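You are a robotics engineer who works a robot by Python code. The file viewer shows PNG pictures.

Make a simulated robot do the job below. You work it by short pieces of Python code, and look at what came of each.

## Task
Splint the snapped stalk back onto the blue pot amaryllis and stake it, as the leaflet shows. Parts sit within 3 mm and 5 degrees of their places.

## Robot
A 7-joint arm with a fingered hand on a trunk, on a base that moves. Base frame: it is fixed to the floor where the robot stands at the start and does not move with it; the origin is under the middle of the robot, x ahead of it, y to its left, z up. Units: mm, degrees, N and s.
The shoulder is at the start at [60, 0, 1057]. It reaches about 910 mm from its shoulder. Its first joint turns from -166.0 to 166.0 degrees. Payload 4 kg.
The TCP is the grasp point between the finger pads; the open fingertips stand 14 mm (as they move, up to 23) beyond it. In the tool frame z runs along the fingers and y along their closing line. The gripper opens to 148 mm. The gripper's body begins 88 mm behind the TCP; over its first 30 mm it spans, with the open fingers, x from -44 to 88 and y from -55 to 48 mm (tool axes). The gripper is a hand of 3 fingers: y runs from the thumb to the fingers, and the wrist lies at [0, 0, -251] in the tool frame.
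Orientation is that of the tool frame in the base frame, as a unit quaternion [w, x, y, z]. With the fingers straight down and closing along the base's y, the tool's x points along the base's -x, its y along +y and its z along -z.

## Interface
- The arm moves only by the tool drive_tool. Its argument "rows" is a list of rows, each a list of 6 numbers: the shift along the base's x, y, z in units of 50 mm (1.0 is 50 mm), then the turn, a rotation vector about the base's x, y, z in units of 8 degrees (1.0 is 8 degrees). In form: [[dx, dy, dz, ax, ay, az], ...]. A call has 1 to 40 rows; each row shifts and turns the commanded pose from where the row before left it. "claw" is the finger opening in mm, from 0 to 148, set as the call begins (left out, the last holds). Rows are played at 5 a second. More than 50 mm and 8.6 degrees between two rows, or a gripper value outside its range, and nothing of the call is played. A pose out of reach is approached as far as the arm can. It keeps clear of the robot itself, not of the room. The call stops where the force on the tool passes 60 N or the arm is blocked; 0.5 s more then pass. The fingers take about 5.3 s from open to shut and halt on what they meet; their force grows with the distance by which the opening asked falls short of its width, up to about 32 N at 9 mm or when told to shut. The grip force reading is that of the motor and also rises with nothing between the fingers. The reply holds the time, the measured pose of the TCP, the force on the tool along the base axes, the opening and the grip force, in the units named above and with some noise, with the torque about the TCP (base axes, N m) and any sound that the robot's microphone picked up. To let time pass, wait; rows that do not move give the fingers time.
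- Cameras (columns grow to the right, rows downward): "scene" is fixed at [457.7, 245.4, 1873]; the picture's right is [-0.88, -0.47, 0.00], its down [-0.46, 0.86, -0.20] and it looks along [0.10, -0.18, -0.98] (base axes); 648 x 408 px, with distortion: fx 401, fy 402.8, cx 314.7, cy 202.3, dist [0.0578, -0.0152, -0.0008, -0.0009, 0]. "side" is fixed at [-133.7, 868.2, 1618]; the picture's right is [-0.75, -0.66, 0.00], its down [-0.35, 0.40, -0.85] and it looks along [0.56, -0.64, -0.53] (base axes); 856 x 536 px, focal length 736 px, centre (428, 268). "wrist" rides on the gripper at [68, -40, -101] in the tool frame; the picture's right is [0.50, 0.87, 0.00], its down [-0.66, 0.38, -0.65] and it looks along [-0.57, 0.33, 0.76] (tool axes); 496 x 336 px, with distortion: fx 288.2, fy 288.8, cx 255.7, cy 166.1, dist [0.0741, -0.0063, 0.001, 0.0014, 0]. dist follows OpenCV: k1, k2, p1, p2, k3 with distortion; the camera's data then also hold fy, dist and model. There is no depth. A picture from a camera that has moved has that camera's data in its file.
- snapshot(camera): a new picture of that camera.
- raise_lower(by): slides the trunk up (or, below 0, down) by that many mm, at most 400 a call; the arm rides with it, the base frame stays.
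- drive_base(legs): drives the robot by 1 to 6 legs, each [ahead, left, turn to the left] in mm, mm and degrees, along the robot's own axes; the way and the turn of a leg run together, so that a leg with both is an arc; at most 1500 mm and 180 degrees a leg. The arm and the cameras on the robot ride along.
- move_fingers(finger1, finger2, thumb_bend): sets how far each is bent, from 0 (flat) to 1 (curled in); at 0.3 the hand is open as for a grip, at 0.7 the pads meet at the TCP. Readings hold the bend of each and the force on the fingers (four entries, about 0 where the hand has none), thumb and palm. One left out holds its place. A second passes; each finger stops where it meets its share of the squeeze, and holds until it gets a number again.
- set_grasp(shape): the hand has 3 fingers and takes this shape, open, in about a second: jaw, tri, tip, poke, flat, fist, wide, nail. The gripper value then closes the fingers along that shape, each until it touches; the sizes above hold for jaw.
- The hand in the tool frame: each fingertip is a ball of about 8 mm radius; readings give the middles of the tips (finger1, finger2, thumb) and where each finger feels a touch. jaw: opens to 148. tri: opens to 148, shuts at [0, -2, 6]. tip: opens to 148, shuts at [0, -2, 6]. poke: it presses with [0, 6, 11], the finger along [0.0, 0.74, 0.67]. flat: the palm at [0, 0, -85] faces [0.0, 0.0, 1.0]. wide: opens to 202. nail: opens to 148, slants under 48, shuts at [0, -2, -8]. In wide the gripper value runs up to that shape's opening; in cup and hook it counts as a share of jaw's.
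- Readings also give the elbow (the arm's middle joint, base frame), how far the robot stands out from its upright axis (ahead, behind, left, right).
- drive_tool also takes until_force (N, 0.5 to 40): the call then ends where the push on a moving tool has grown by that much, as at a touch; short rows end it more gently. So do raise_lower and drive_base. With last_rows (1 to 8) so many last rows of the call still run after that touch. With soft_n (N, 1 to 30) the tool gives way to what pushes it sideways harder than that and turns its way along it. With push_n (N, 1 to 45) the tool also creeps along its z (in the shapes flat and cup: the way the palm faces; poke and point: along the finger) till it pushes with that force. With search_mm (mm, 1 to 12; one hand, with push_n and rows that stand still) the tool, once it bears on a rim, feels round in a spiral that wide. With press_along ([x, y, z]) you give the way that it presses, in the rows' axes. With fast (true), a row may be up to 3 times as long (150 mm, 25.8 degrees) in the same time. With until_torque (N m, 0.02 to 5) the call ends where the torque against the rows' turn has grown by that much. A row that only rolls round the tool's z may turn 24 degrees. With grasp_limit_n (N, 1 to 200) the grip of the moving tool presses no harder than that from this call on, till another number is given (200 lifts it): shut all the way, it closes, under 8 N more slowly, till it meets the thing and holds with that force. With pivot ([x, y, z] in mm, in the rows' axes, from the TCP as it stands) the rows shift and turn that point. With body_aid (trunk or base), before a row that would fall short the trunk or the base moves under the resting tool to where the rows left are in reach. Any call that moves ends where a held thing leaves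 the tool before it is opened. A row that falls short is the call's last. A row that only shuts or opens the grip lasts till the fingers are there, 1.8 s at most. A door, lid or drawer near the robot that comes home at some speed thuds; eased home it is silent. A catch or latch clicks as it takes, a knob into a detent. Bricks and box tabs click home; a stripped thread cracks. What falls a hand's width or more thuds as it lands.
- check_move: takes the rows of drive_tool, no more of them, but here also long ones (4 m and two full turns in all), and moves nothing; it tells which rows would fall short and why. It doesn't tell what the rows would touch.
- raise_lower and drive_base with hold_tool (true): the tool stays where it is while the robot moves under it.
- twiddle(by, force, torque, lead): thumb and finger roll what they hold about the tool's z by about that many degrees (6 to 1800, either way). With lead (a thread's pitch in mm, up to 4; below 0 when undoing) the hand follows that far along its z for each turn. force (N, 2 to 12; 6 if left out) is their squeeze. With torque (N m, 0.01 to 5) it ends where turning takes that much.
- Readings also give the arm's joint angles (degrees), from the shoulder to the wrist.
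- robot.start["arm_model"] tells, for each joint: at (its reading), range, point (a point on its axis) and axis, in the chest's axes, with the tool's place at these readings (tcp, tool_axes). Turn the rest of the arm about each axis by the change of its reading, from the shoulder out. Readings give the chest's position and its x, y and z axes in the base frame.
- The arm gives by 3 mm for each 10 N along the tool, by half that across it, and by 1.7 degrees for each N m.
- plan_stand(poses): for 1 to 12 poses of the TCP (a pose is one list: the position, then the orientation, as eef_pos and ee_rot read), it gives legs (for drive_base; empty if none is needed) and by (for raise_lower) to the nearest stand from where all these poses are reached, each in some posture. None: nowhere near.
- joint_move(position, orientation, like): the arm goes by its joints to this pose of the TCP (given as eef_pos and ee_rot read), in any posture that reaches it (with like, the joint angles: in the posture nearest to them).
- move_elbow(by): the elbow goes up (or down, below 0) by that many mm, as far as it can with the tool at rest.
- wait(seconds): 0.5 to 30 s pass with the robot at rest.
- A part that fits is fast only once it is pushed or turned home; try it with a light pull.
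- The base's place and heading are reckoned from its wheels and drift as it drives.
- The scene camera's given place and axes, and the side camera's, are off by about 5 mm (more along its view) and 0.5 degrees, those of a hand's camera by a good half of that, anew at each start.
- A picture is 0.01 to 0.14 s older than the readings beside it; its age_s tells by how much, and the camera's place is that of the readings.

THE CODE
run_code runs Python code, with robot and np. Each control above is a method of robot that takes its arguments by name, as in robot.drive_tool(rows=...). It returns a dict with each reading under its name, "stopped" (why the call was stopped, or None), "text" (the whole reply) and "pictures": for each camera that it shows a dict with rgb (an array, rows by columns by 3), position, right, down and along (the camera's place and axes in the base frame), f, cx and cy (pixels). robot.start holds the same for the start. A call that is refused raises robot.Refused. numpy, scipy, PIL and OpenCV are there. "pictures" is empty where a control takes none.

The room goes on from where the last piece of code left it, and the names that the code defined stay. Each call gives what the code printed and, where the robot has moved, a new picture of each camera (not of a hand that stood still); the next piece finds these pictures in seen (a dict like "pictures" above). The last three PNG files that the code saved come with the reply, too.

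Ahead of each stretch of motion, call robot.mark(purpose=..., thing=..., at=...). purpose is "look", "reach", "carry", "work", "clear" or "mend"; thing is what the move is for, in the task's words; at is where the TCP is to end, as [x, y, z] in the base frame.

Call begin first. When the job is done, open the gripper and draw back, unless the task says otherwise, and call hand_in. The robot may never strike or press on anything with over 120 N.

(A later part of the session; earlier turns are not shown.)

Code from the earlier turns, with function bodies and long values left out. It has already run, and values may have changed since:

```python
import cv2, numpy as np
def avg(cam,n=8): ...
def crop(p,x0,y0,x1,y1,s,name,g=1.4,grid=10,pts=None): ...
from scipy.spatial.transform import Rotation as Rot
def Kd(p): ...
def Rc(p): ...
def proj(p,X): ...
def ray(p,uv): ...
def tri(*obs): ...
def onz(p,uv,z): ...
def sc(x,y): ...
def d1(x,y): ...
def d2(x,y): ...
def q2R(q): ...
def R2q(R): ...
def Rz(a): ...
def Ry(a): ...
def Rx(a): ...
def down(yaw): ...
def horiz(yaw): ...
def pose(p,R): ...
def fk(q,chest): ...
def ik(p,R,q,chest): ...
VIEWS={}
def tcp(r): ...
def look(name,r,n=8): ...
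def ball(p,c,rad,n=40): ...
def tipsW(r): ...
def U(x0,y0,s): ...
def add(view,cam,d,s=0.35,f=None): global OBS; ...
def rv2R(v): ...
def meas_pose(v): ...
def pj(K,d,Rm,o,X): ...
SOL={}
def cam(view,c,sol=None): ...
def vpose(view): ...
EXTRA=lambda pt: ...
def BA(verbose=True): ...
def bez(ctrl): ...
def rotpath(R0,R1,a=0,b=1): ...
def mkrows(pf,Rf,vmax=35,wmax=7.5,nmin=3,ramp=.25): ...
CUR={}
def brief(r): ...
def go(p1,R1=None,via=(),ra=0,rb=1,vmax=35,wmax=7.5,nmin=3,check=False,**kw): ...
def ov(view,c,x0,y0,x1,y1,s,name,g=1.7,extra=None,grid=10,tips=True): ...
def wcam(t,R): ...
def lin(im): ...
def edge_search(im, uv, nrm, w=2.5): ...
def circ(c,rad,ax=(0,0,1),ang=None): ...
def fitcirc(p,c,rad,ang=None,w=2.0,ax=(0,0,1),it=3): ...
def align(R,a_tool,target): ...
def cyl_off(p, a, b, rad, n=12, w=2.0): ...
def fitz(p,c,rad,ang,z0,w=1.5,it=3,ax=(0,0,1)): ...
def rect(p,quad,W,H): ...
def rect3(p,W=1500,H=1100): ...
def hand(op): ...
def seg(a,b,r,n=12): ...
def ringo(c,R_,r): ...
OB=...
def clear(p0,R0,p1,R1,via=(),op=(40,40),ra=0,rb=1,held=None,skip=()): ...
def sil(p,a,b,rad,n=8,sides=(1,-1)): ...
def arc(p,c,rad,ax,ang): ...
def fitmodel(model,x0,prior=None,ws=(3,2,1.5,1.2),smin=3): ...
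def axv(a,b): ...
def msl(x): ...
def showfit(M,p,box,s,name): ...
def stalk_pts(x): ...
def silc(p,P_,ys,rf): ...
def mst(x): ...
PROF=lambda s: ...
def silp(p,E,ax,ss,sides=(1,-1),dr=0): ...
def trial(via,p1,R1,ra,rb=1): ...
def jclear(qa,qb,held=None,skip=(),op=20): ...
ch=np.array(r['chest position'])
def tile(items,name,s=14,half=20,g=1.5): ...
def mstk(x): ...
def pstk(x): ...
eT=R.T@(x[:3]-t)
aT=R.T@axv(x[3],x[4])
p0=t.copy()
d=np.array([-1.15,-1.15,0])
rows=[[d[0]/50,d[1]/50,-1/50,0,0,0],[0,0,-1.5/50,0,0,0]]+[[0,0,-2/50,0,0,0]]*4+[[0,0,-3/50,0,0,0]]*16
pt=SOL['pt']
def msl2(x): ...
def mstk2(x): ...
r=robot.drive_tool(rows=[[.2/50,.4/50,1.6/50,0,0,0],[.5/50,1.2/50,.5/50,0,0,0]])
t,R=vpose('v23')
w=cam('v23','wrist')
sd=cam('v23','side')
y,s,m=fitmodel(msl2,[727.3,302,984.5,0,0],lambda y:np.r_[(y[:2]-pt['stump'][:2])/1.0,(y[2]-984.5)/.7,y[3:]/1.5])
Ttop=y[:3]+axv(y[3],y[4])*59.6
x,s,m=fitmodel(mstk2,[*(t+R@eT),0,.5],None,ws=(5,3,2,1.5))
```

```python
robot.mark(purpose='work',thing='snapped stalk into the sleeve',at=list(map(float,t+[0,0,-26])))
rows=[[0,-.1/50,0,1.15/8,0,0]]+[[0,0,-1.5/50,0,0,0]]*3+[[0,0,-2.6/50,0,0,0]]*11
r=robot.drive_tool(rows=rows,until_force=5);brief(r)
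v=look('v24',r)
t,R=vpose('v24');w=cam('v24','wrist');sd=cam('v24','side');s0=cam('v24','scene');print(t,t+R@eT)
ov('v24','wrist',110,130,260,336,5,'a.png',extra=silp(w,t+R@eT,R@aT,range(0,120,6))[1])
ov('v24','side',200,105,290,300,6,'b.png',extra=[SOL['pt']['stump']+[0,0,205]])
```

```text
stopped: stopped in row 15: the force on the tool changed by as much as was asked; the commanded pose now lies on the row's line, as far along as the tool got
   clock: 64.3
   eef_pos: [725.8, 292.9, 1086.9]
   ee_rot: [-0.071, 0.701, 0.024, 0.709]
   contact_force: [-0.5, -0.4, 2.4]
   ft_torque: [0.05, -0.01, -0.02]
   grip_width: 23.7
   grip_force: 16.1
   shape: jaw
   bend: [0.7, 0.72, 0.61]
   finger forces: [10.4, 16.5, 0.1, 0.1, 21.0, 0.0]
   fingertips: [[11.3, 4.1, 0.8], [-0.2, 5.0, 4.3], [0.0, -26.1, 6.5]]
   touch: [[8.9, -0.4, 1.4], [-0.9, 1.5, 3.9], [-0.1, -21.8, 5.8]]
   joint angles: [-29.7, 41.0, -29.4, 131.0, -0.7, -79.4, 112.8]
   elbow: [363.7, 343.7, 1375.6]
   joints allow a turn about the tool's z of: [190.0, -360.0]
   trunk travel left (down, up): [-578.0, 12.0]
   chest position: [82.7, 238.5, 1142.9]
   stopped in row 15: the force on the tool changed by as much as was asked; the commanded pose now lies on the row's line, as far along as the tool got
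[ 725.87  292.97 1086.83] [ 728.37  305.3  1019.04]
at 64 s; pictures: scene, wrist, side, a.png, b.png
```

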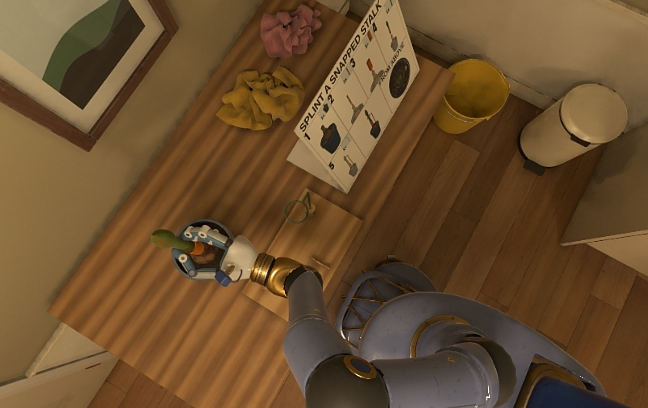

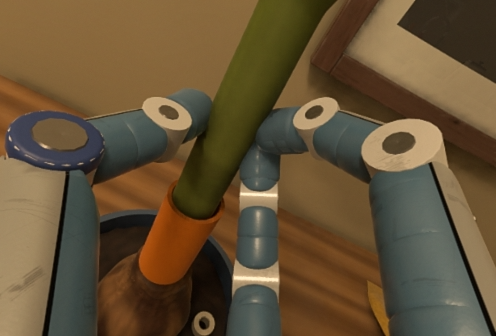

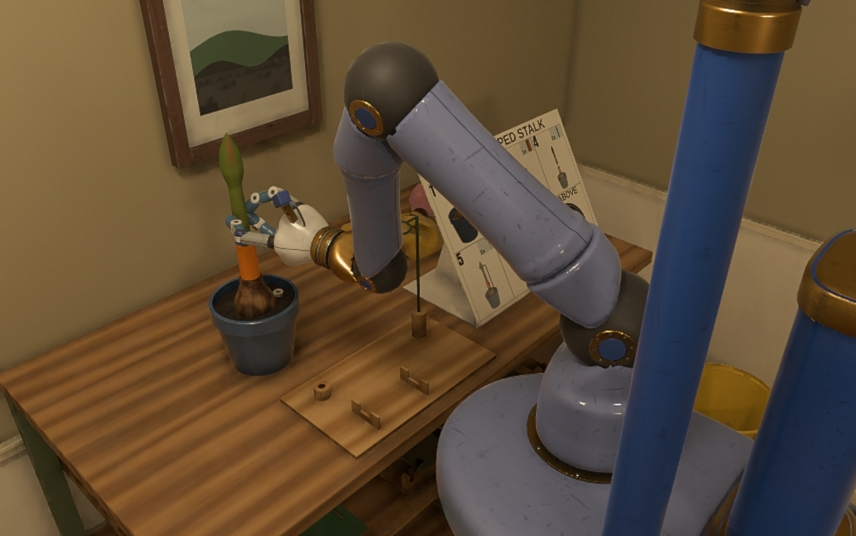

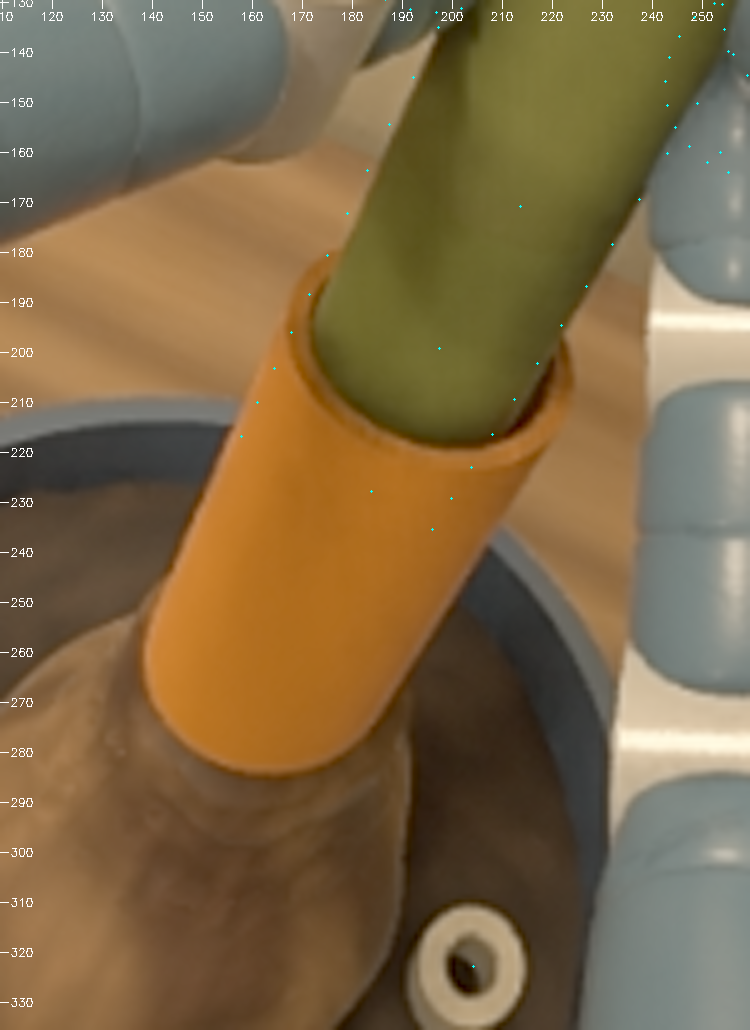

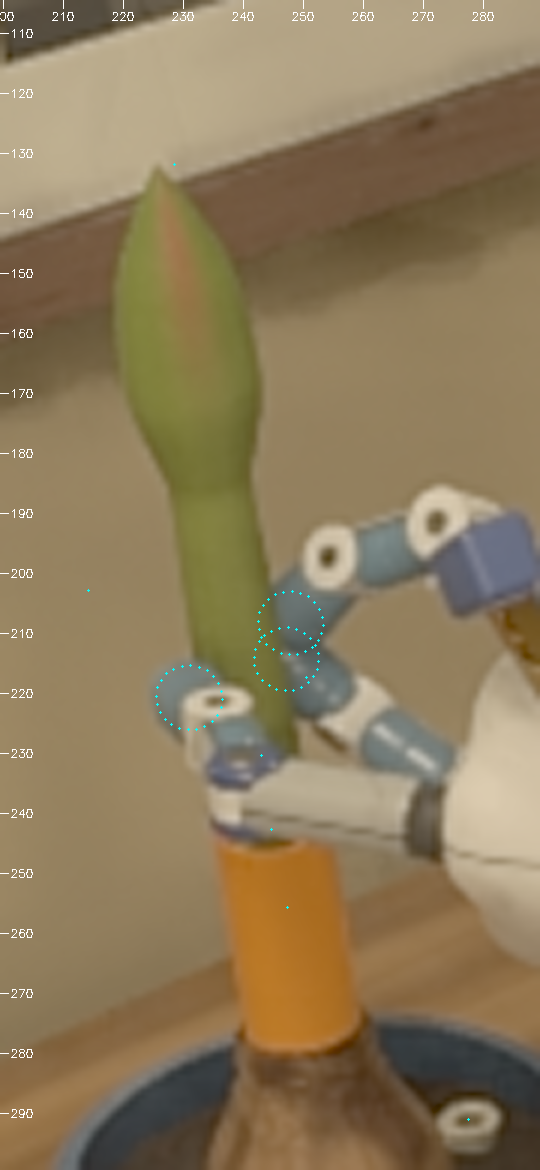

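```python
c=fitcirc(w,SOL['pt']['socket'],8.1,w=2,ang=np.arange(-100,100,8));c2=fitcirc(w,SOL['pt']['socket'],4,w=1.2);print(c,c2)
add('v24','wrist',{'socket':(c[2]+c2[2])/2},.3);add('v24','side',{'tip2':(230.6,220.5)},.7);BA(False);pt=SOL['pt'];print(pt['socket'],pt['stump'])
sd=cam('v19','side');s0=cam('v24','scene');w=cam('v19','wrist')
def stake(x):
    top=x[:3];ax=axv(x[3],x[4]);d=np.array([np.cos(np.radians(x[5])),np.sin(np.radians(x[5])),0]);d=d-ax*(d@ax);d/=np.linalg.norm(d);return top,ax,d
def mstake(x):
    top,ax,d=stake(x);c=top+d*46.7
    return [sil(sd,top-ax*180,top-ax*15,x[6],14),arc(sd,c,25,ax,range(0,360,15)),arc(s0,c,25.3,ax,range(-60,240,12)),arc(s0,c,21.5,ax,range(-60,240,12))]
a=fitcirc(s0,onz(s0,(295.6,211.6),1063),25.3,w=1);b=fitcirc(cam('v16','scene'),pt['ring'],25.3,w=1);print(a,b,a[0]-b[0])
for vw in('v19','v1'):
    sd=cam(vw,'side');n=np.array([.75,.66,0]);A=pt['stakehole'];B=pt['staketop']
    print(vw,fitmodel(lambda y:[sil(sd,A+n*y[0]+(B-A)*.05,B+n*y[1]-(B-A)*.1,y[2],20)],[1,1,2.5],ws=(1.5,1.2,1))[0])
tile([(cam('v19','wrist'),proj(cam('v19','wrist'),pt['ring'])[0]),(s0,(300,205)),(cam('v19','side'),(402,227))],'a.png',s=7,half=35)
```

```text
(array([725.72, 255.34, 930.07]), np.float64(8.2), array([203.86, 322.79]), 0.1) (array([725.8 , 255.38, 930.07]), np.float64(4.16), array([203.84, 322.66]), 0.11)
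[725.81 255.14 930.1 ] [ 727.12  301.83 1019.77]
(array([ 563.07,  137.41, 1063.  ]), np.float64(24.87), array([296.15, 211.43]), 0.17) (array([ 560.84,  137.52, 1062.69]), np.float64(24.83), array([297.08, 212.01]), 0.1) [ 2.23 -0.12  0.31]
v19 [1.42 0.99 2.46]
v1 [ 0.03 -0.34  2.45]
at 64 s; pictures: a.png
```

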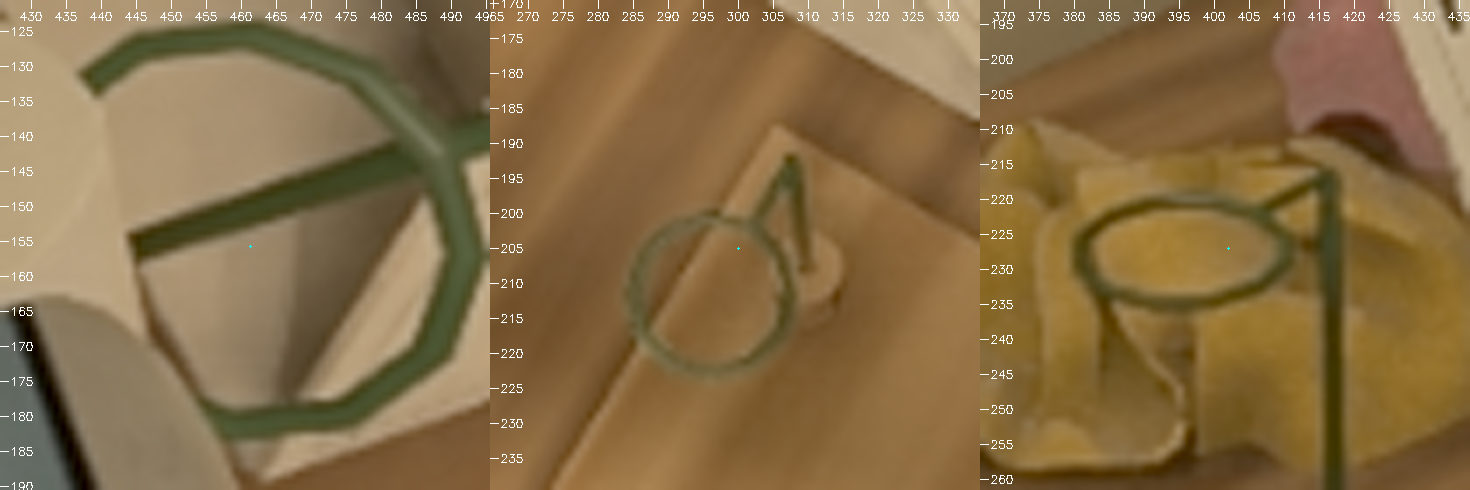

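```python
st=pt['stump'].copy();t,R=vpose('v24');CUR['p'],CUR['R']=t-[0,0,1],R.copy()
sh=np.array([2,-.1,0]);OB['stake']=np.vstack([seg(pt['stakehole']+sh,pt['staketop']+sh,2.6,50),ringo(pt['ring']+sh,23.5,2),seg(pt['stakehole']-[0,0,40],pt['stakehole']-[0,0,8],14,4)])
OB['stalk']=np.vstack([seg(st+[1,1.5,10],st+[1,2,130],11.5,25),seg(st+[1,2,140],st+[1,2,165],17.6,4),seg(st+[1,2,180],st+[1,2,196],10,3)])
RK=horiz(24);rod=np.array([561.4,90.4,1013.])
pre=rod-RK@np.array([0,-5,45.]);print(pre)
via=[CUR['p']-70*R[:,2]+[0,0,10],[665,240,1200],[600,80,1210],[505,55,1150]]
clear(CUR['p'],CUR['R'],pre,RK,via,op=(52,52),ra=.15,rb=.7)
go(pre,RK,via,ra=.15,rb=.7,check=True)
q=np.array(r['joint angles']);pf=bez([CUR['p'],*via,pre]);Rf=rotpath(CUR['R'],RK,.15,.7)
for s in np.linspace(0,1,21):
    q,e=ik(pf(s),Rf(s),q,ch)
    if round(s*20)%2==0:print(pf(s).round(0),q.round(0),round(e,1),fk(q,ch)[2][[3,5]].round(0).tolist())
```

```text
[ 522.32   67.53 1013.  ]
{'stake': (25.7, 0.92), 'pot': (81.5, 0.0), 'stump': (20.5, 0.0), 'dowel': (9.4, 0.02), 'stalk': (3.1, 0.02), 'sleeve': (3.7, 0.0), 'dholder': (190.9, 0.02), 'leaflet': (54.3, 1.0), 'cradle': (168.8, 1.0), 'table': (123.9, 1.0)}
17 every row is in reach
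fingertips at the last pose, as now bent (base frame): [[525.0, 63.0, 1025.0], [528.0, 63.0, 1013.0], [517.0, 92.0, 1014.0]]
[ 726.  293. 1086.] [-30.  41. -29. 131.  -0. -79. 113.] 0.0 [[365.0, 346.0, 1375.0], [478.0, 259.0, 1082.0]]
[ 698.  284. 1098.] [-30.  37. -31. 137.  -2. -82. 112.] 0.0 [[350.0, 338.0, 1392.0], [449.0, 250.0, 1094.0]]
[ 677.  266. 1120.] [-29.  32. -34. 141.  -9. -83. 113.] 0.0 [[332.0, 320.0, 1412.0], [430.0, 225.0, 1116.0]]
[ 659.  238. 1142.] [-25.  27. -39. 144. -22. -84. 114.] 0.0 [[315.0, 294.0, 1430.0], [414.0, 185.0, 1139.0]]
[ 639.  203. 1160.] [-20.  24. -45. 144. -36. -86. 116.] 0.0 [[303.0, 269.0, 1440.0], [397.0, 137.0, 1158.0]]
[ 616.  164. 1169.] [-13.  24. -50. 143. -49. -91. 119.] 0.0 [[304.0, 246.0, 1441.0], [378.0, 86.0, 1168.0]]
[ 590.  127. 1167.] [  -4.   28.  -53.  140.  -59. -100.  120.] 0.0 [[321.0, 223.0, 1431.0], [356.0, 37.0, 1166.0]]
[ 563.   96. 1150.] [   5.   34.  -53.  137.  -67. -109.  118.] 0.0 [[348.0, 192.0, 1409.0], [334.0, -6.0, 1150.0]]
[ 539.   75. 1120.] [  15.   40.  -48.  136.  -71. -114.  112.] 0.0 [[363.0, 153.0, 1386.0], [310.0, -27.0, 1120.0]]
[ 524.   66. 1074.] [  26.   46.  -38.  135.  -75. -114.  102.] 0.0 [[367.0, 104.0, 1359.0], [294.0, -36.0, 1074.0]]
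[ 522.   68. 1013.] [  32.   55.  -30.  131.  -74. -114.   94.] 0.0 [[382.0, 66.0, 1309.0], [293.0, -34.0, 1013.0]]
at 64 s; pictures: scene, wrist, side
```

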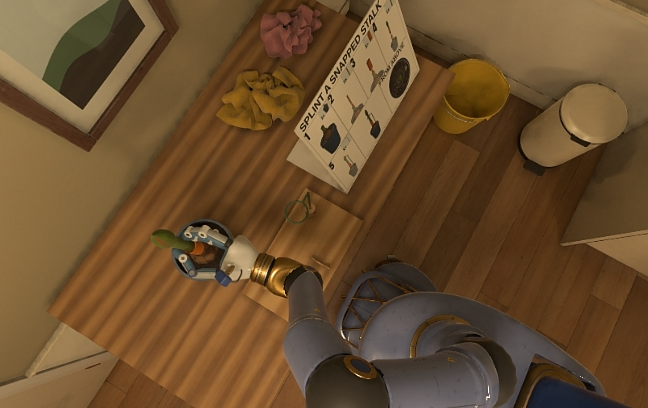

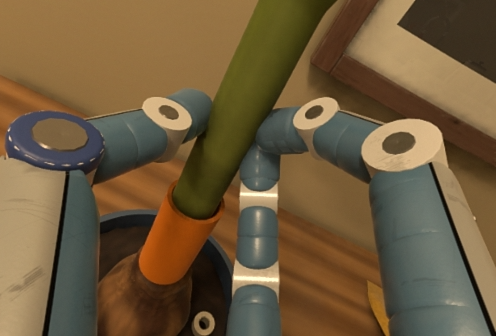

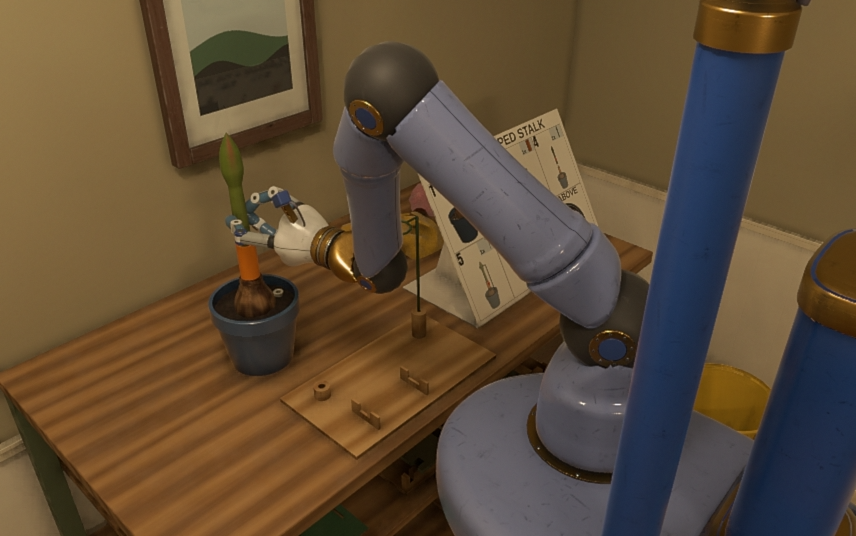

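```python
RK=horiz(20);pre=rod-RK@np.array([0,-5,42.]);print(pre)
via=[CUR['p']-75*R[:,2]+[0,2,10],[668,245,1200],[605,80,1210],[508,56,1150]]
clear(CUR['p'],CUR['R'],pre,RK,via,op=(56,56),ra=.15,rb=.8)
rows=mkrows(bez([CUR['p'],*via,pre]),rotpath(CUR['R'],RK,.15,.8),28,7.5);ck=robot.check_move(rows=rows)['text'];print(ck)
assert ck.startswith('every row')
robot.mark(purpose='clear',thing='snapped stalk',at=list(map(float,t)))
r=robot.drive_tool(rows=[[0]*6],claw=56);brief(r)
look('v25',r,4)
assert r['grip_width']>48
robot.mark(purpose='reach',thing='ring stake',at=list(map(float,rod)))
r=go(pre,RK,via,ra=.15,rb=.8,vmax=28)
v=look('v26',r)
ov('v26','wrist',0,0,496,336,3,'a.png',grid=20,extra=np.linspace(pt['stakehole']+sh,pt['staketop']+sh,30))
ov('v26','side',200,110,560,400,4,'b.png',grid=20)
print(vpose('v26')[0],Rot.from_matrix(vpose('v26')[1]@RK.T).as_rotvec(degrees=True))
```

```text
[ 523.64   71.34 1013.  ]
{'stake': (19.6, 0.92), 'pot': (81.0, 0.0), 'stump': (20.1, 0.0), 'dowel': (10.1, 0.02), 'stalk': (5.2, 0.02), 'sleeve': (3.6, 0.0), 'dholder': (190.8, 0.02), 'leaflet': (56.1, 1.0), 'cradle': (165.6, 1.0), 'table': (123.5, 1.0)}
every row is in reach
fingertips at the last pose, as now bent (base frame): [[526.0, 66.0, 1025.0], [529.0, 67.0, 1013.0], [520.0, 96.0, 1014.0]]
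stopped: None
   clock: 66.0
   eef_pos: [726.1, 292.9, 1086.4]
   ee_rot: [-0.072, 0.701, 0.024, 0.709]
   contact_force: [0.3, 0.6, -0.5]
   mean force: [-0.2, -0.02, 0.7]
   ft_torque: [-0.01, -0.03, 0.04]
   grip_width: 56.0
   grip_force: 0.1
   shape: jaw
   bend: [0.55, 0.55, 0.55]
   finger forces: [0.0, 0.0, 0.1, 0.0, 0.1, 0.0]
   fingertips: [[30.2, 18.7, 5.6], [-30.2, 18.2, 6.0], [0.8, -36.0, 6.2]]
   joint angles: [-29.8, 41.1, -29.4, 131.0, -0.7, -79.3, 112.8]
   elbow: [363.7, 343.7, 1375.6]
   joints allow a turn about the tool's z of: [190.0, -360.0]
   trunk travel left (down, up): [-578.0, 12.0]
   chest position: [82.9, 238.6, 1142.9]
stopped: None
   clock: 71.2
   eef_pos: [523.3, 70.0, 1014.3]
   ee_rot: [-0.124, 0.695, 0.124, 0.698]
   contact_force: [0.1, -0.7, -0.7]
   ft_torque: [0.0, -0.01, -0.01]
   grip_width: 55.7
   grip_force: 0.0
   shape: jaw
   bend: [0.55, 0.55, 0.55]
   finger forces: [0.0, 0.0, 0.0, 0.0, 0.0, 0.0]
   fingertips: [[30.2, 18.7, 5.6], [-30.2, 18.2, 6.0], [0.8, -36.0, 6.2]]
   joint angles: [47.2, 49.7, -13.4, 135.1, -76.5, -101.1, 88.5]
   elbow: [326.8, 27.8, 1335.1]
   joints allow a turn about the tool's z of: [80.0, -260.0]
   trunk travel left (down, up): [-578.0, 12.0]
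   chest position: [83.0, 238.5, 1143.2]
[ 523.19   70.22 1013.67] [ 0.04 -0.19  0.17]
at 71 s; pictures: scene, wrist, side, a.png, b.png
```

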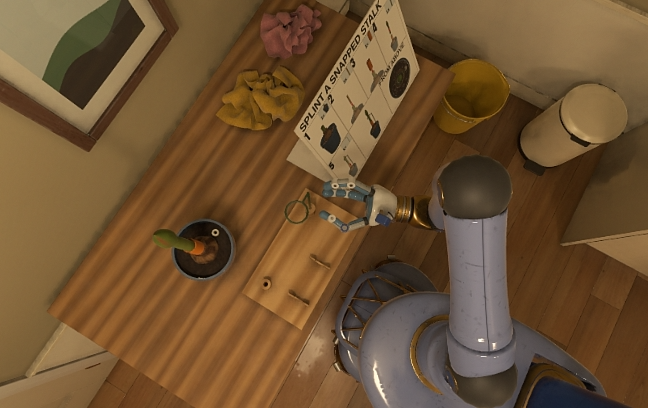

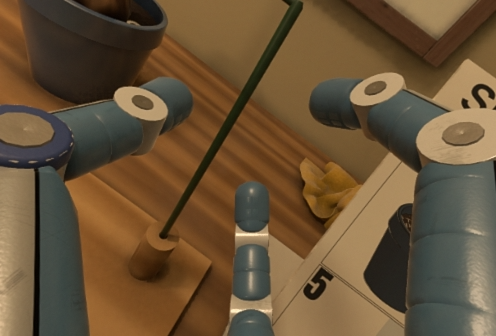

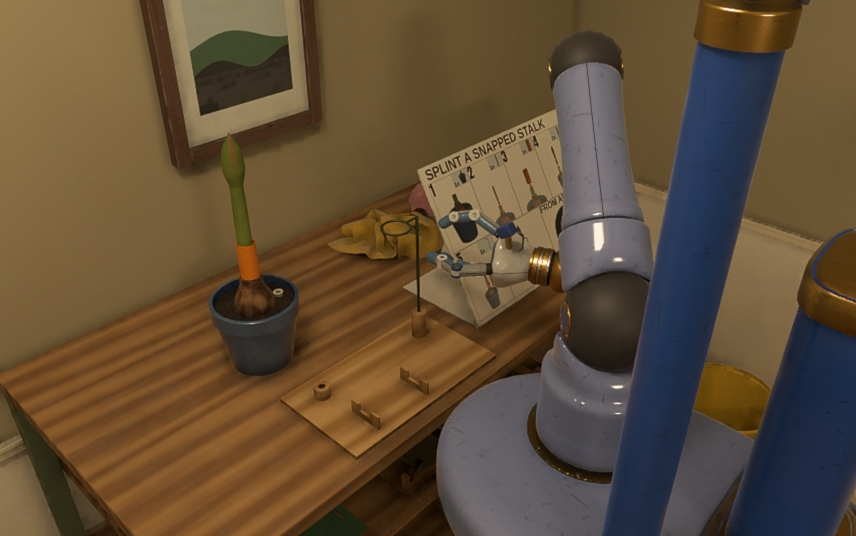

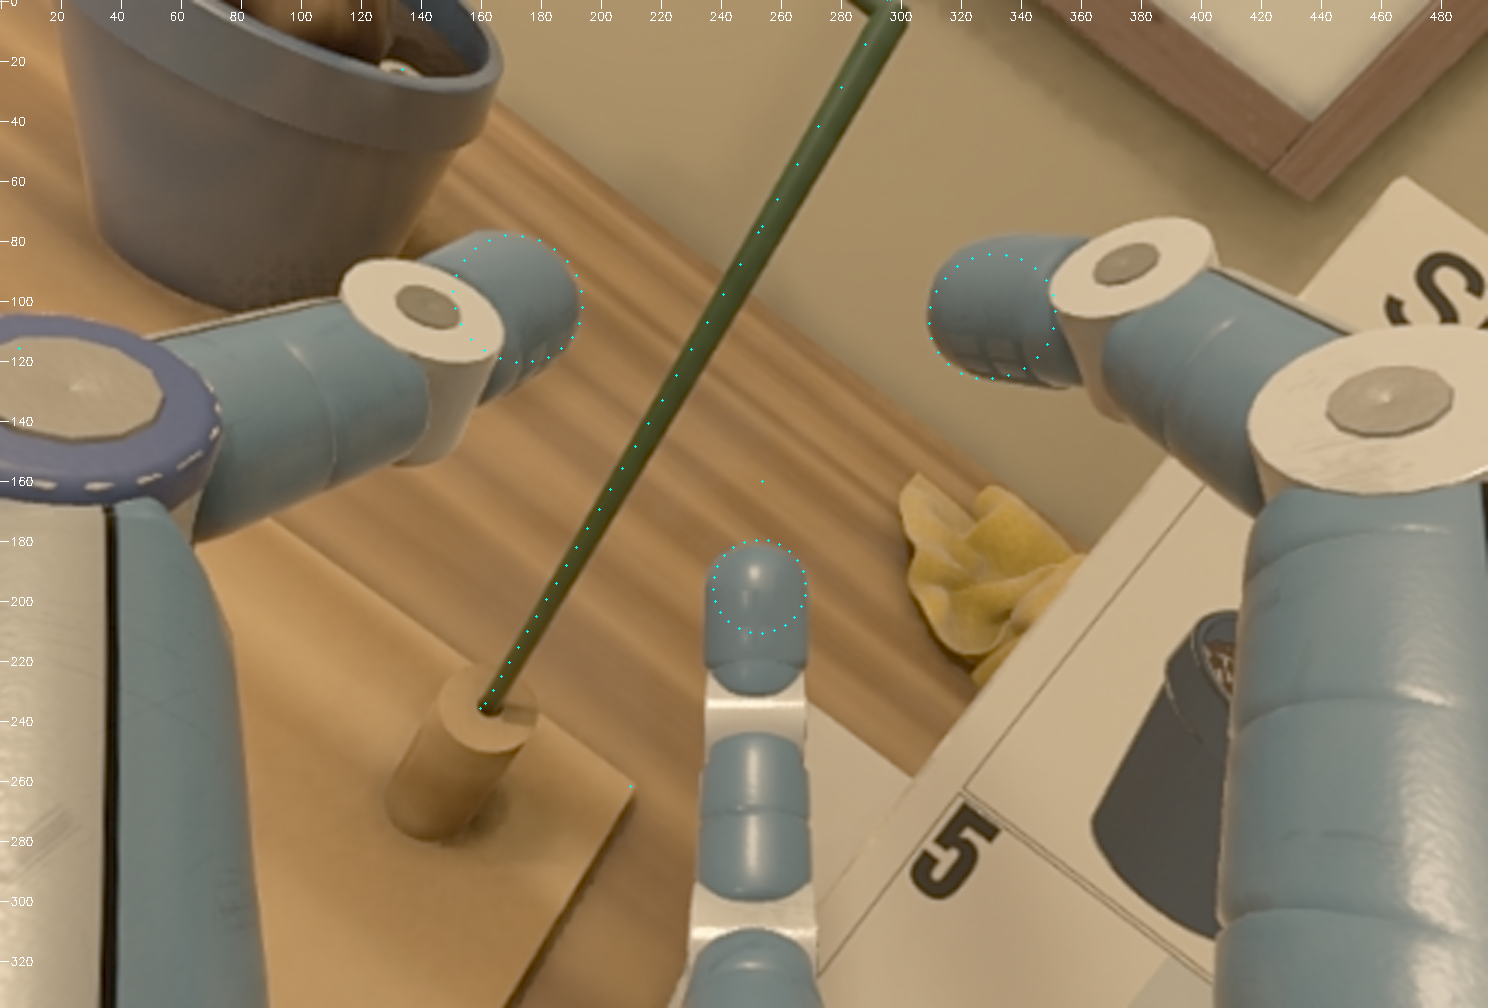

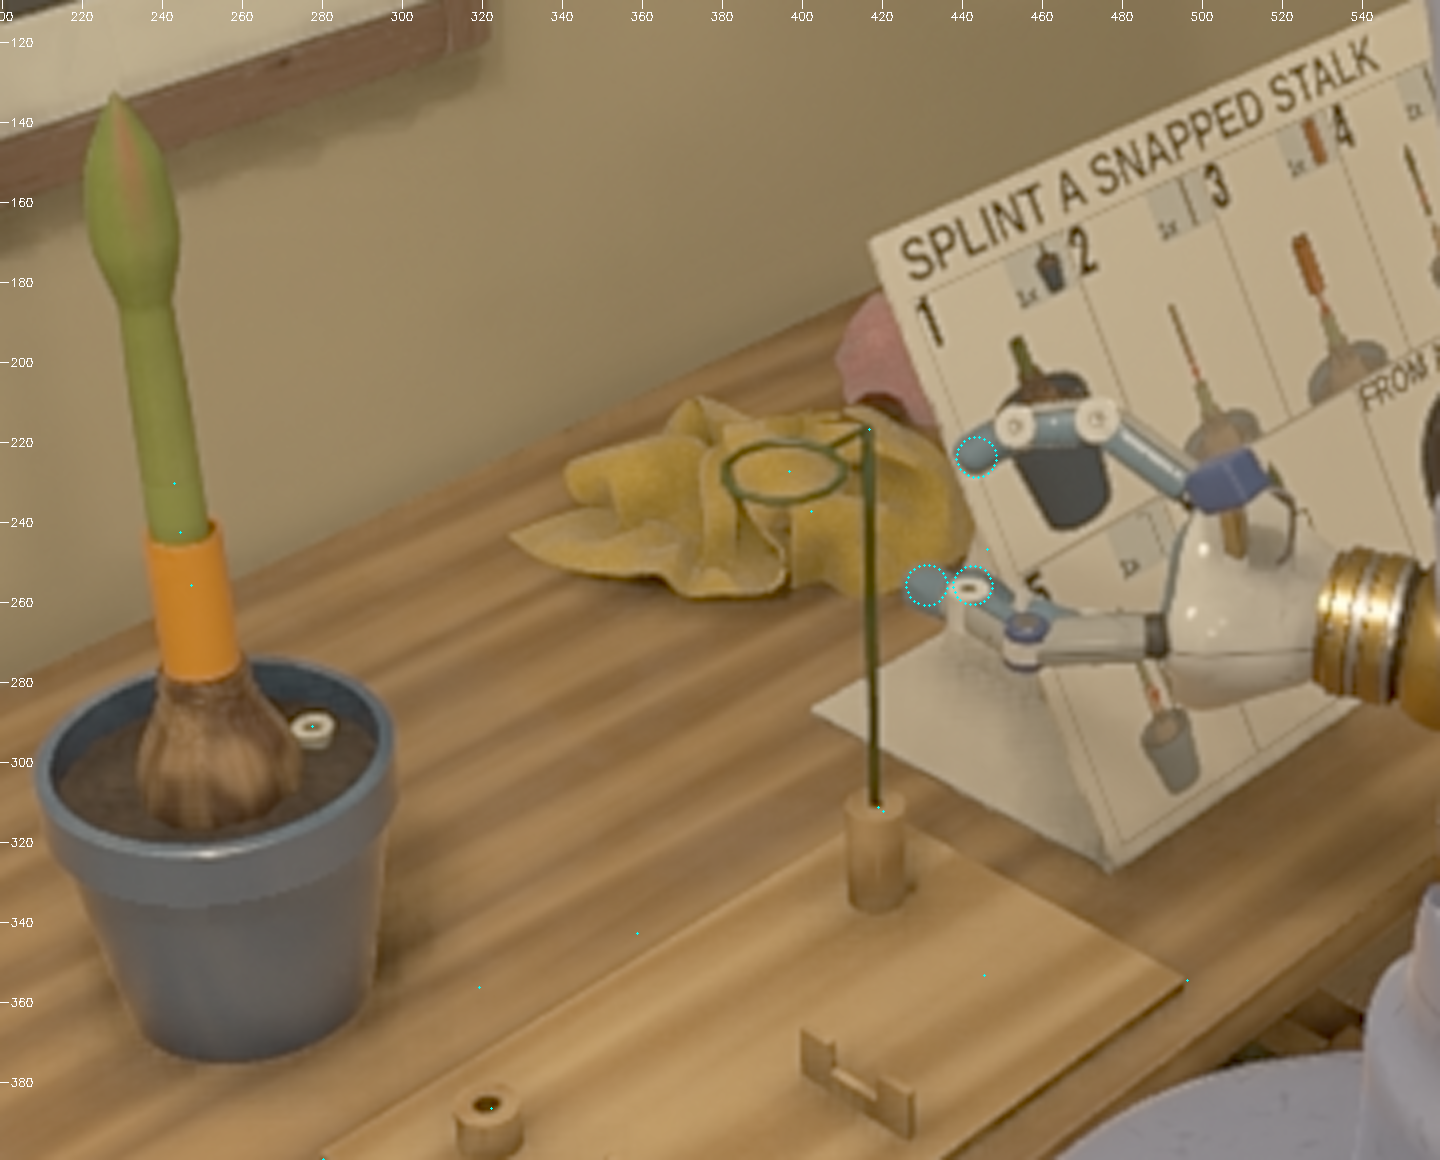

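```python
add('v26','side',{'tip0':(443.8,223),'tip2':(431.2,256)},.6);add('v26','wrist',{'socket':(133.8,23)},.7)
add('v26','wrist',{'shole2':(162.7,235.0)},.4);add('v26','side',{'shole2':(418.3,310.6)},.4);add('v26','scene',{'shole2':(309.6,208.2)},.6)
BA(False);pt=SOL['pt'];t,R=vpose('v26');w=cam('v26','wrist');sd=cam('v26','side');s0=cam('v26','scene');print(t,pt['shole2'],pt['stakehole'],pt['staketop'],pt['ring'])
def mrod(x):
    top=np.r_[x[:2],1063];ax=axv(x[2],x[3])
    return [sil(sd,top-ax*178,top-ax*15,x[4],20),sil(w,top-ax*175,top-ax*8,x[5],30)]
x,s,m=fitmodel(mrod,[561.4,91,0,1,2.5,2.5],lambda y:np.r_[(y[0]-561.5)/.7,y[2]/.3]);print(x,s,m)
rod=np.r_[x[:2],1063]-axv(x[2],x[3])*50;print(rod,R.T@(rod-t),R.T@axv(x[2],x[3]))
tip=tri((sd,(228.3,132.3)),(s0,(153.3,235.5)));print('bud tip',tip)
tile([(s0,(160,238)),(sd,(228,140)),(s0,(315,205))],'a.png',s=10,half=25)
for k,vv in VIEWS.items():print(k,vv['r']['bend'],vv['r']['grip_width'],np.linalg.norm(np.array(vv['r']['fingertips'])[:,:2],axis=1)) if k in('v3','v9','v10','v15','v16','v4') else None
```

```text
[ 523.21   70.29 1013.85] [562.11  86.72 876.01] [559.34  87.83 876.55] [ 559.63   91.2  1062.72] [ 560.23  137.41 1062.62]
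code28:9: RuntimeWarning: invalid value encountered in sqrt
  X=np.vstack([np.linspace(a,b,n)-v*rad**2/d+sg*nv*rad*np.sqrt(1-rad**2/d**2) for sg in sides]);return p,X,X+ax*.5
[561.99  89.9   -0.06   0.92   2.5    2.62] [0.28 0.07 0.14 0.04 0.12 0.03] 0.1024414169761537
[ 562.04   89.1  1013.01] [-0.99 -4.27 42.93] [ 1.   -0.01  0.01]
bud tip (array([ 725.87,  303.74, 1225.25]), [array([-0.4, -0.1]), array([ 0.4, -0.1])])
v3 [0.63, 0.63, 0.63] 24.2 [20.89 20.06 21.21]
v4 [0.69, 0.7, 0.69] 5.3 [10.79  9.76  9.2 ]
v9 [0.64, 0.64, 0.64] 22.3 [18.66 18.92 17.4 ]
v10 [0.58, 0.58, 0.58] 44.3 [30.15 30.15 30.5 ]
v15 [0.59, 0.59, 0.59] 42.1 [29.43 28.49 29.8 ]
v16 [0.54, 0.54, 0.54] 58.7 [36.89 37.55 37.3 ]
at 71 s; pictures: a.png
```

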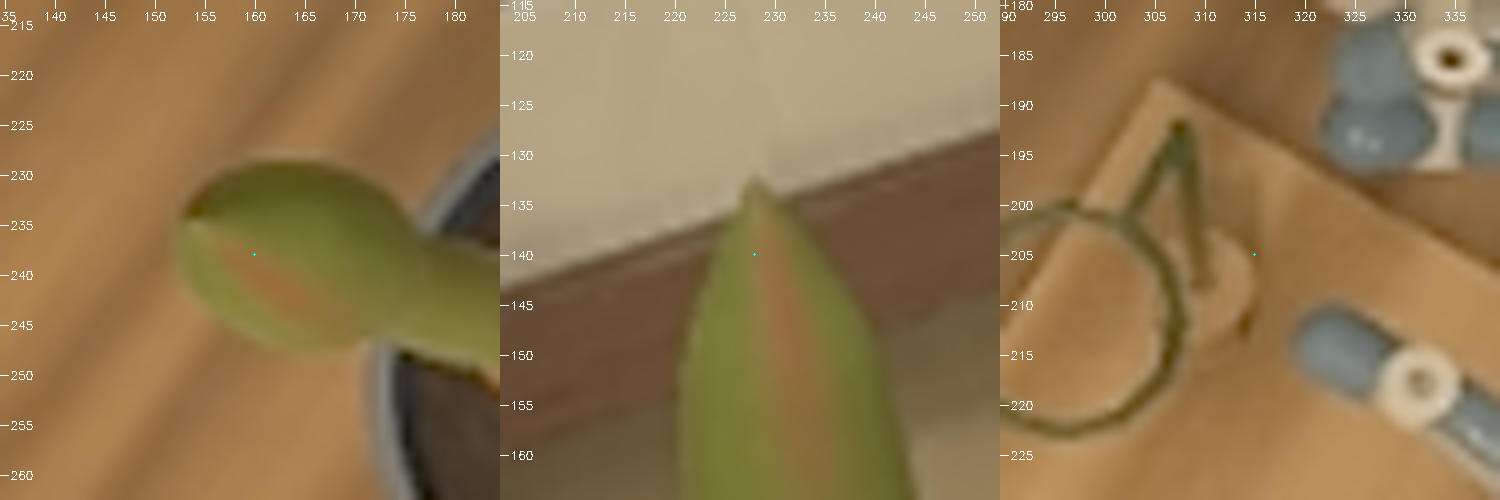

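```python
CUR['p'],CUR['R']=t.copy(),R.copy()
pg=rod-RK@np.array([0,-1.5,5.3]);print(pg)
robot.mark(purpose='reach',thing='ring stake',at=list(map(float,pg)))
r=go(pg,RK,via=[rod-RK@np.array([0,-5,12.])],vmax=12,claw=25)
v=look('v27',r)
t,R=vpose('v27');w=cam('v27','wrist');sd=cam('v27','side');s0=cam('v27','scene');print(t,R.T@(rod-t))
L=np.linspace(pt['shole2'],rod+(rod-pt['shole2'])*50/137,30)
ov('v27','wrist',100,0,400,336,4,'a.png',grid=20,extra=L)
ov('v27','side',375,205,475,295,10,'b.png',extra=L)
ov('v27','scene',280,175,350,230,14,'c.png',extra=[rod])
```

```text
[ 557.57   85.88 1013.01]
stopped: None
   clock: 72.6
   eef_pos: [557.4, 86.4, 1013.5]
   ee_rot: [-0.124, 0.695, 0.124, 0.698]
   contact_force: [0.4, -0.1, 0.9]
   ft_torque: [0.01, 0.01, 0.01]
   grip_width: 26.2
   grip_force: 0.1
   shape: jaw
   bend: [0.65, 0.65, 0.63]
   finger forces: [0.0, 0.0, 0.0, 0.1, 0.0, 0.0]
   fingertips: [[14.8, 8.2, 3.7], [-15.4, 9.3, 5.1], [-0.4, -18.0, 4.3]]
   joint angles: [47.1, 49.2, -6.2, 133.8, -71.4, -95.5, 88.8]
   elbow: [332.4, 32.4, 1334.5]
   joints allow a turn about the tool's z of: [80.0, -270.0]
   trunk travel left (down, up): [-578.0, 12.0]
   chest position: [84.3, 239.4, 1143.0]
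[ 556.88   86.45 1013.3 ] [-0.31 -0.71  5.76]
at 73 s; pictures: scene, wrist, side, a.png, b.png, c.png
```

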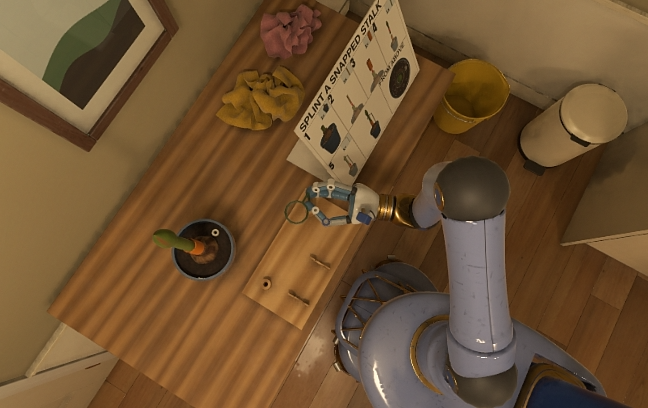

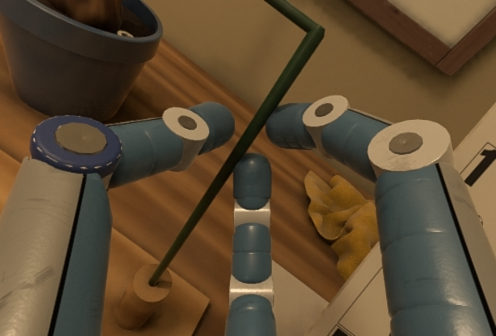

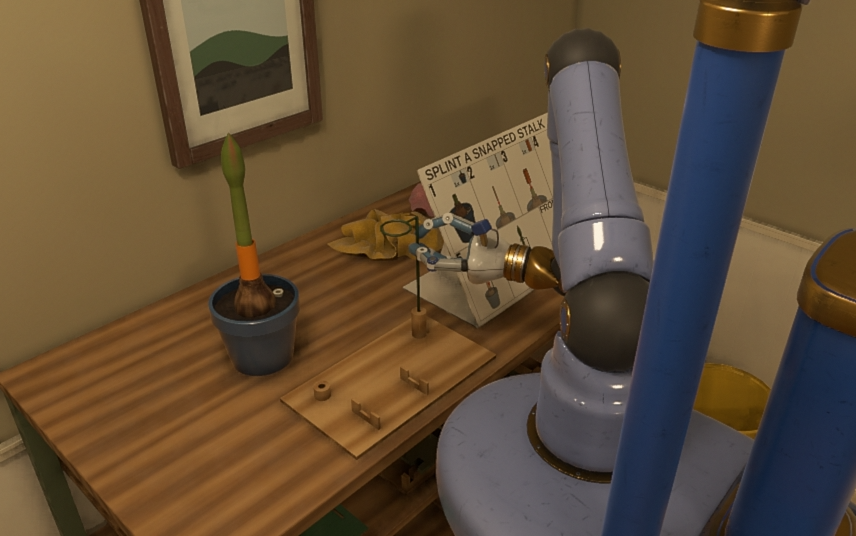

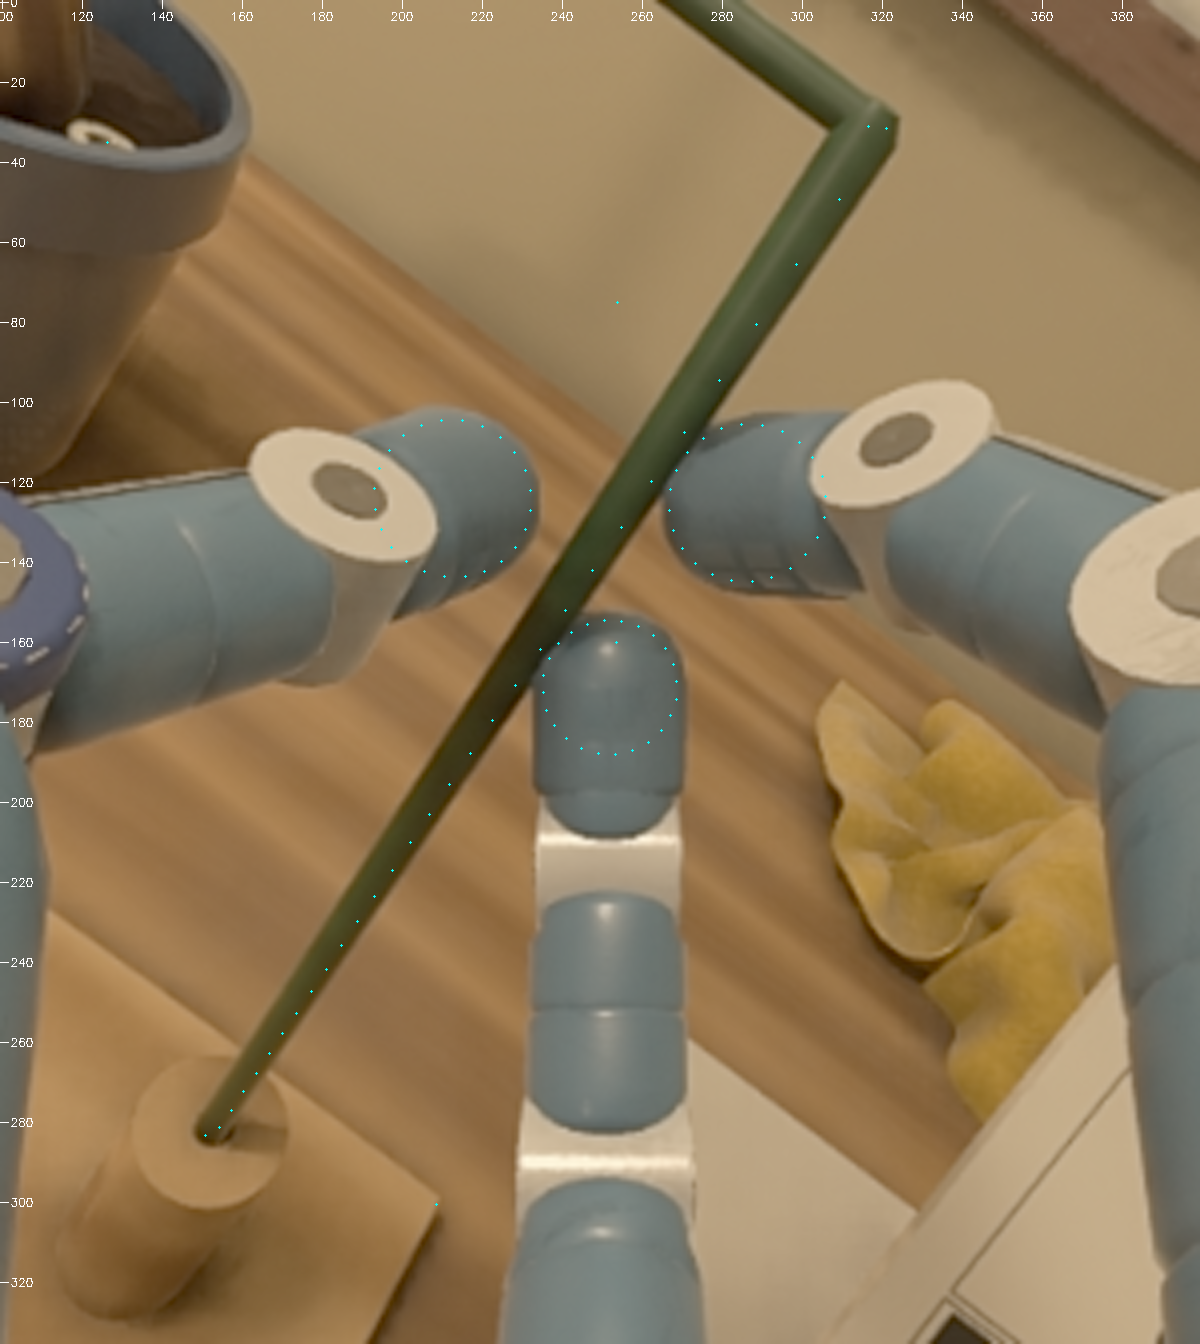

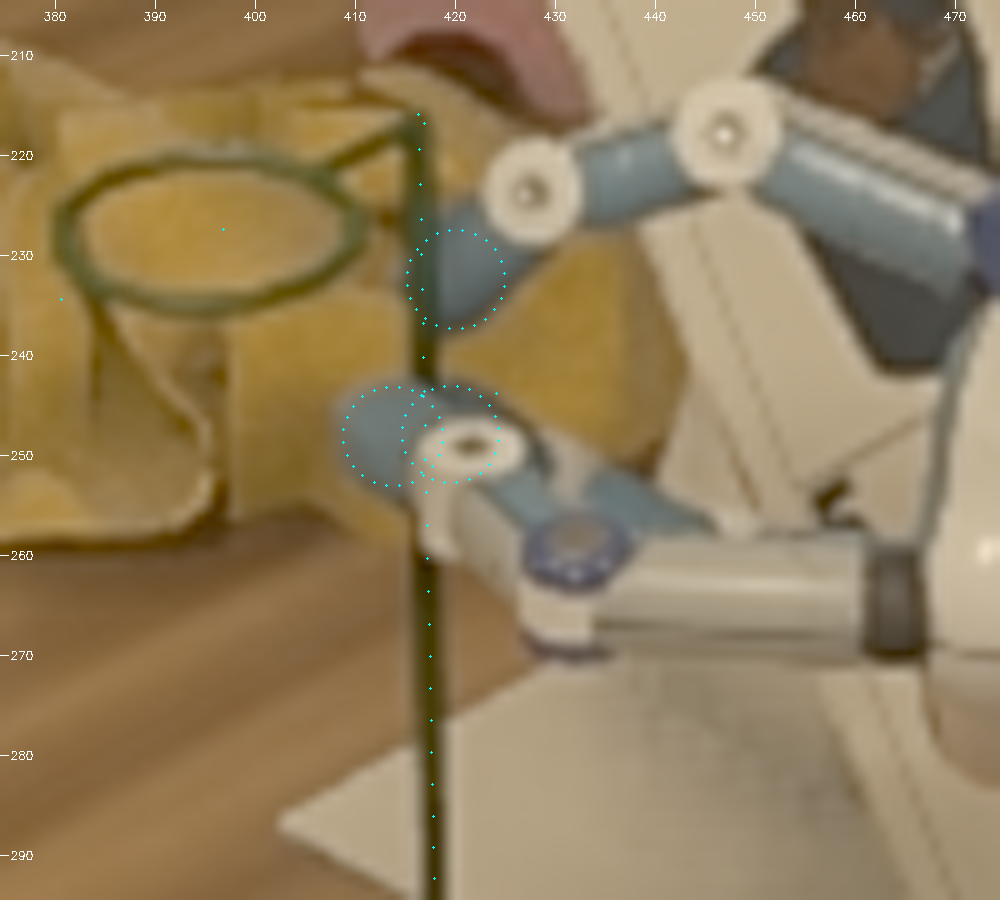

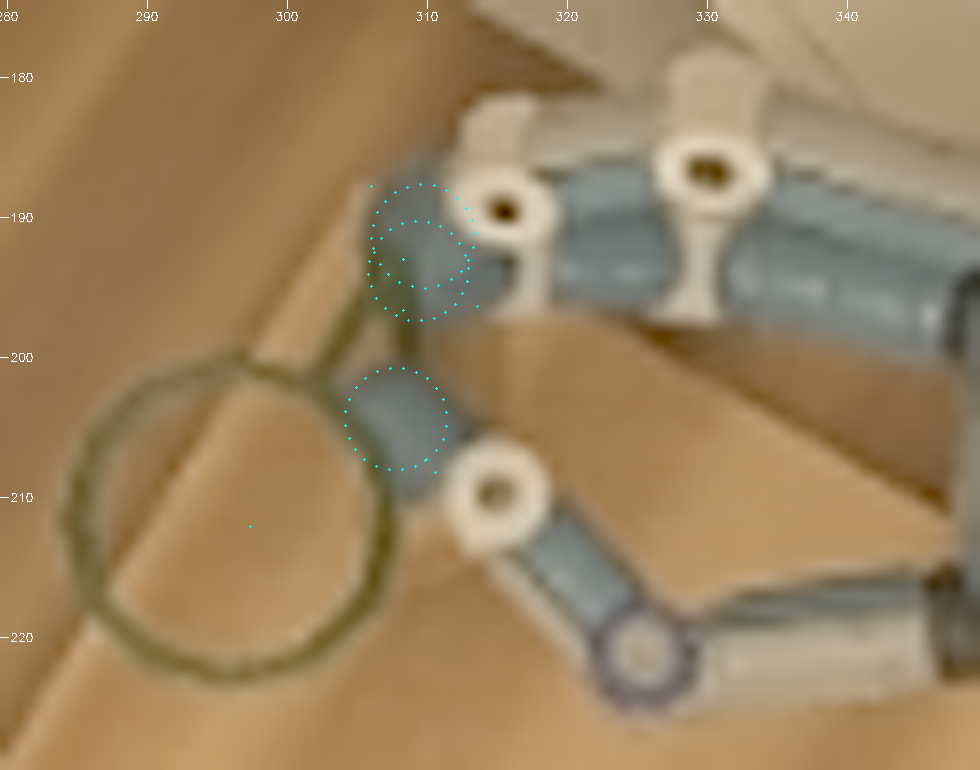

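```python
a=fitcirc(w,pt['shole2'],13,w=2);print(a)
a26=fitcirc(cam('v26','wrist'),pt['shole2'],13,w=2);print(a26)
add('v27','wrist',{'shole2':a[2]},.4);add('v26','wrist',{'shole2':a26[2]},.4);add('v27','wrist',{'socket':(124.7,34.7)},.8)
add('v27','side',{'tip0':(419.3,232.2),'tip2':(413.1,248)},.5);add('v27','scene',{'tip2':(307.8,204.5)},.6)
BA(False);pt=SOL['pt'];t,R=vpose('v27');w=cam('v27','wrist');sd=cam('v27','side');s0=cam('v27','scene');print(t,pt['shole2'])
def mrod(x):
    top=np.r_[x[:2],1063];ax=axv(x[2],x[3])
    return [sil(sd,top-ax*178,top-ax*95,x[4],12),sil(sd,top-ax*20,top-ax*8,x[4],3),sil(w,top-ax*175,top-ax*80,x[5],20),sil(w,top-ax*28,top-ax*8,x[5],8)]
x,s,m=fitmodel(mrod,[562,91,0,1,2.5,2.6],lambda y:np.r_[(y[0]-562)/.7,y[2]/.3,(y[5]-2.58)/.05]);print(x,s,m)
rod=np.r_[x[:2],1063]-axv(x[2],x[3])*50;print(rod,R.T@(rod-t),R.T@axv(x[2],x[3]))
```

```text
(array([561.5 ,  87.56, 876.01]), np.float64(13.08), array([152.87, 281.43]), 0.11)
(array([562.22,  86.62, 876.01]), np.float64(13.0), array([162.82, 234.91]), 0.12)
[ 557.49   86.19 1013.32] [561.94  87.06 876.34]
[561.24  90.86  -0.06   1.02   2.54   2.64] [0.39 0.05 0.17 0.03 0.14 0.03] 0.1064475570313006
[ 561.29   89.97 1013.01] [-0.33 -2.24  4.87] [ 1.   -0.02  0.01]
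at 73 s; pictures: none, as the robot has not moved
```

```python
robot.mark(purpose='reach',thing='ring stake',at=list(map(float,t)))
r=robot.move_fingers(thumb_bend=0.76);brief(r)
v=look('v28',r)
t,R=vpose('v28');w=cam('v28','wrist');sd=cam('v28','side');s0=cam('v28','scene');print(t)
L=np.linspace(pt['shole2'],rod+(rod-pt['shole2'])*50/137,30)
ov('v28','wrist',100,0,400,336,4,'a.png',grid=20,extra=L)
ov('v28','side',375,205,475,345,8,'b.png',extra=L)
ov('v28','scene',280,175,350,230,14,'c.png',extra=[rod])
```

```text
stopped: None
   clock: 73.8
   eef_pos: [557.2, 86.9, 1013.5]
   ee_rot: [-0.124, 0.695, 0.123, 0.697]
   contact_force: [0.3, 1.3, 0.1]
   mean force: [-0.04, 0.58, 0.06]
   ft_torque: [0.01, 0.04, 0.01]
   grip_width: 9.7
   grip_force: 6.6
   shape: fingers
   bend: [0.62, 0.61, 0.7]
   finger forces: [3.4, 2.8, 0.0, 0.1, 8.1, 0.0]
   fingertips: [[18.6, 15.3, 7.2], [-18.6, 14.1, 7.0], [0.3, -2.6, 3.9]]
   touch: [[17.6, 9.0, 4.0], [-18.8, 9.0, 2.8], [-0.1, 4.5, 3.3]]
   joint angles: [47.1, 49.2, -6.2, 133.9, -71.4, -95.5, 88.8]
   elbow: [332.4, 32.4, 1334.5]
   trunk travel left (down, up): [-578.0, 12.0]
   chest position: [84.2, 239.5, 1143.0]
[ 556.67   86.88 1013.34]
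at 74 s; pictures: scene, wrist, side, a.png, b.png, c.png
```

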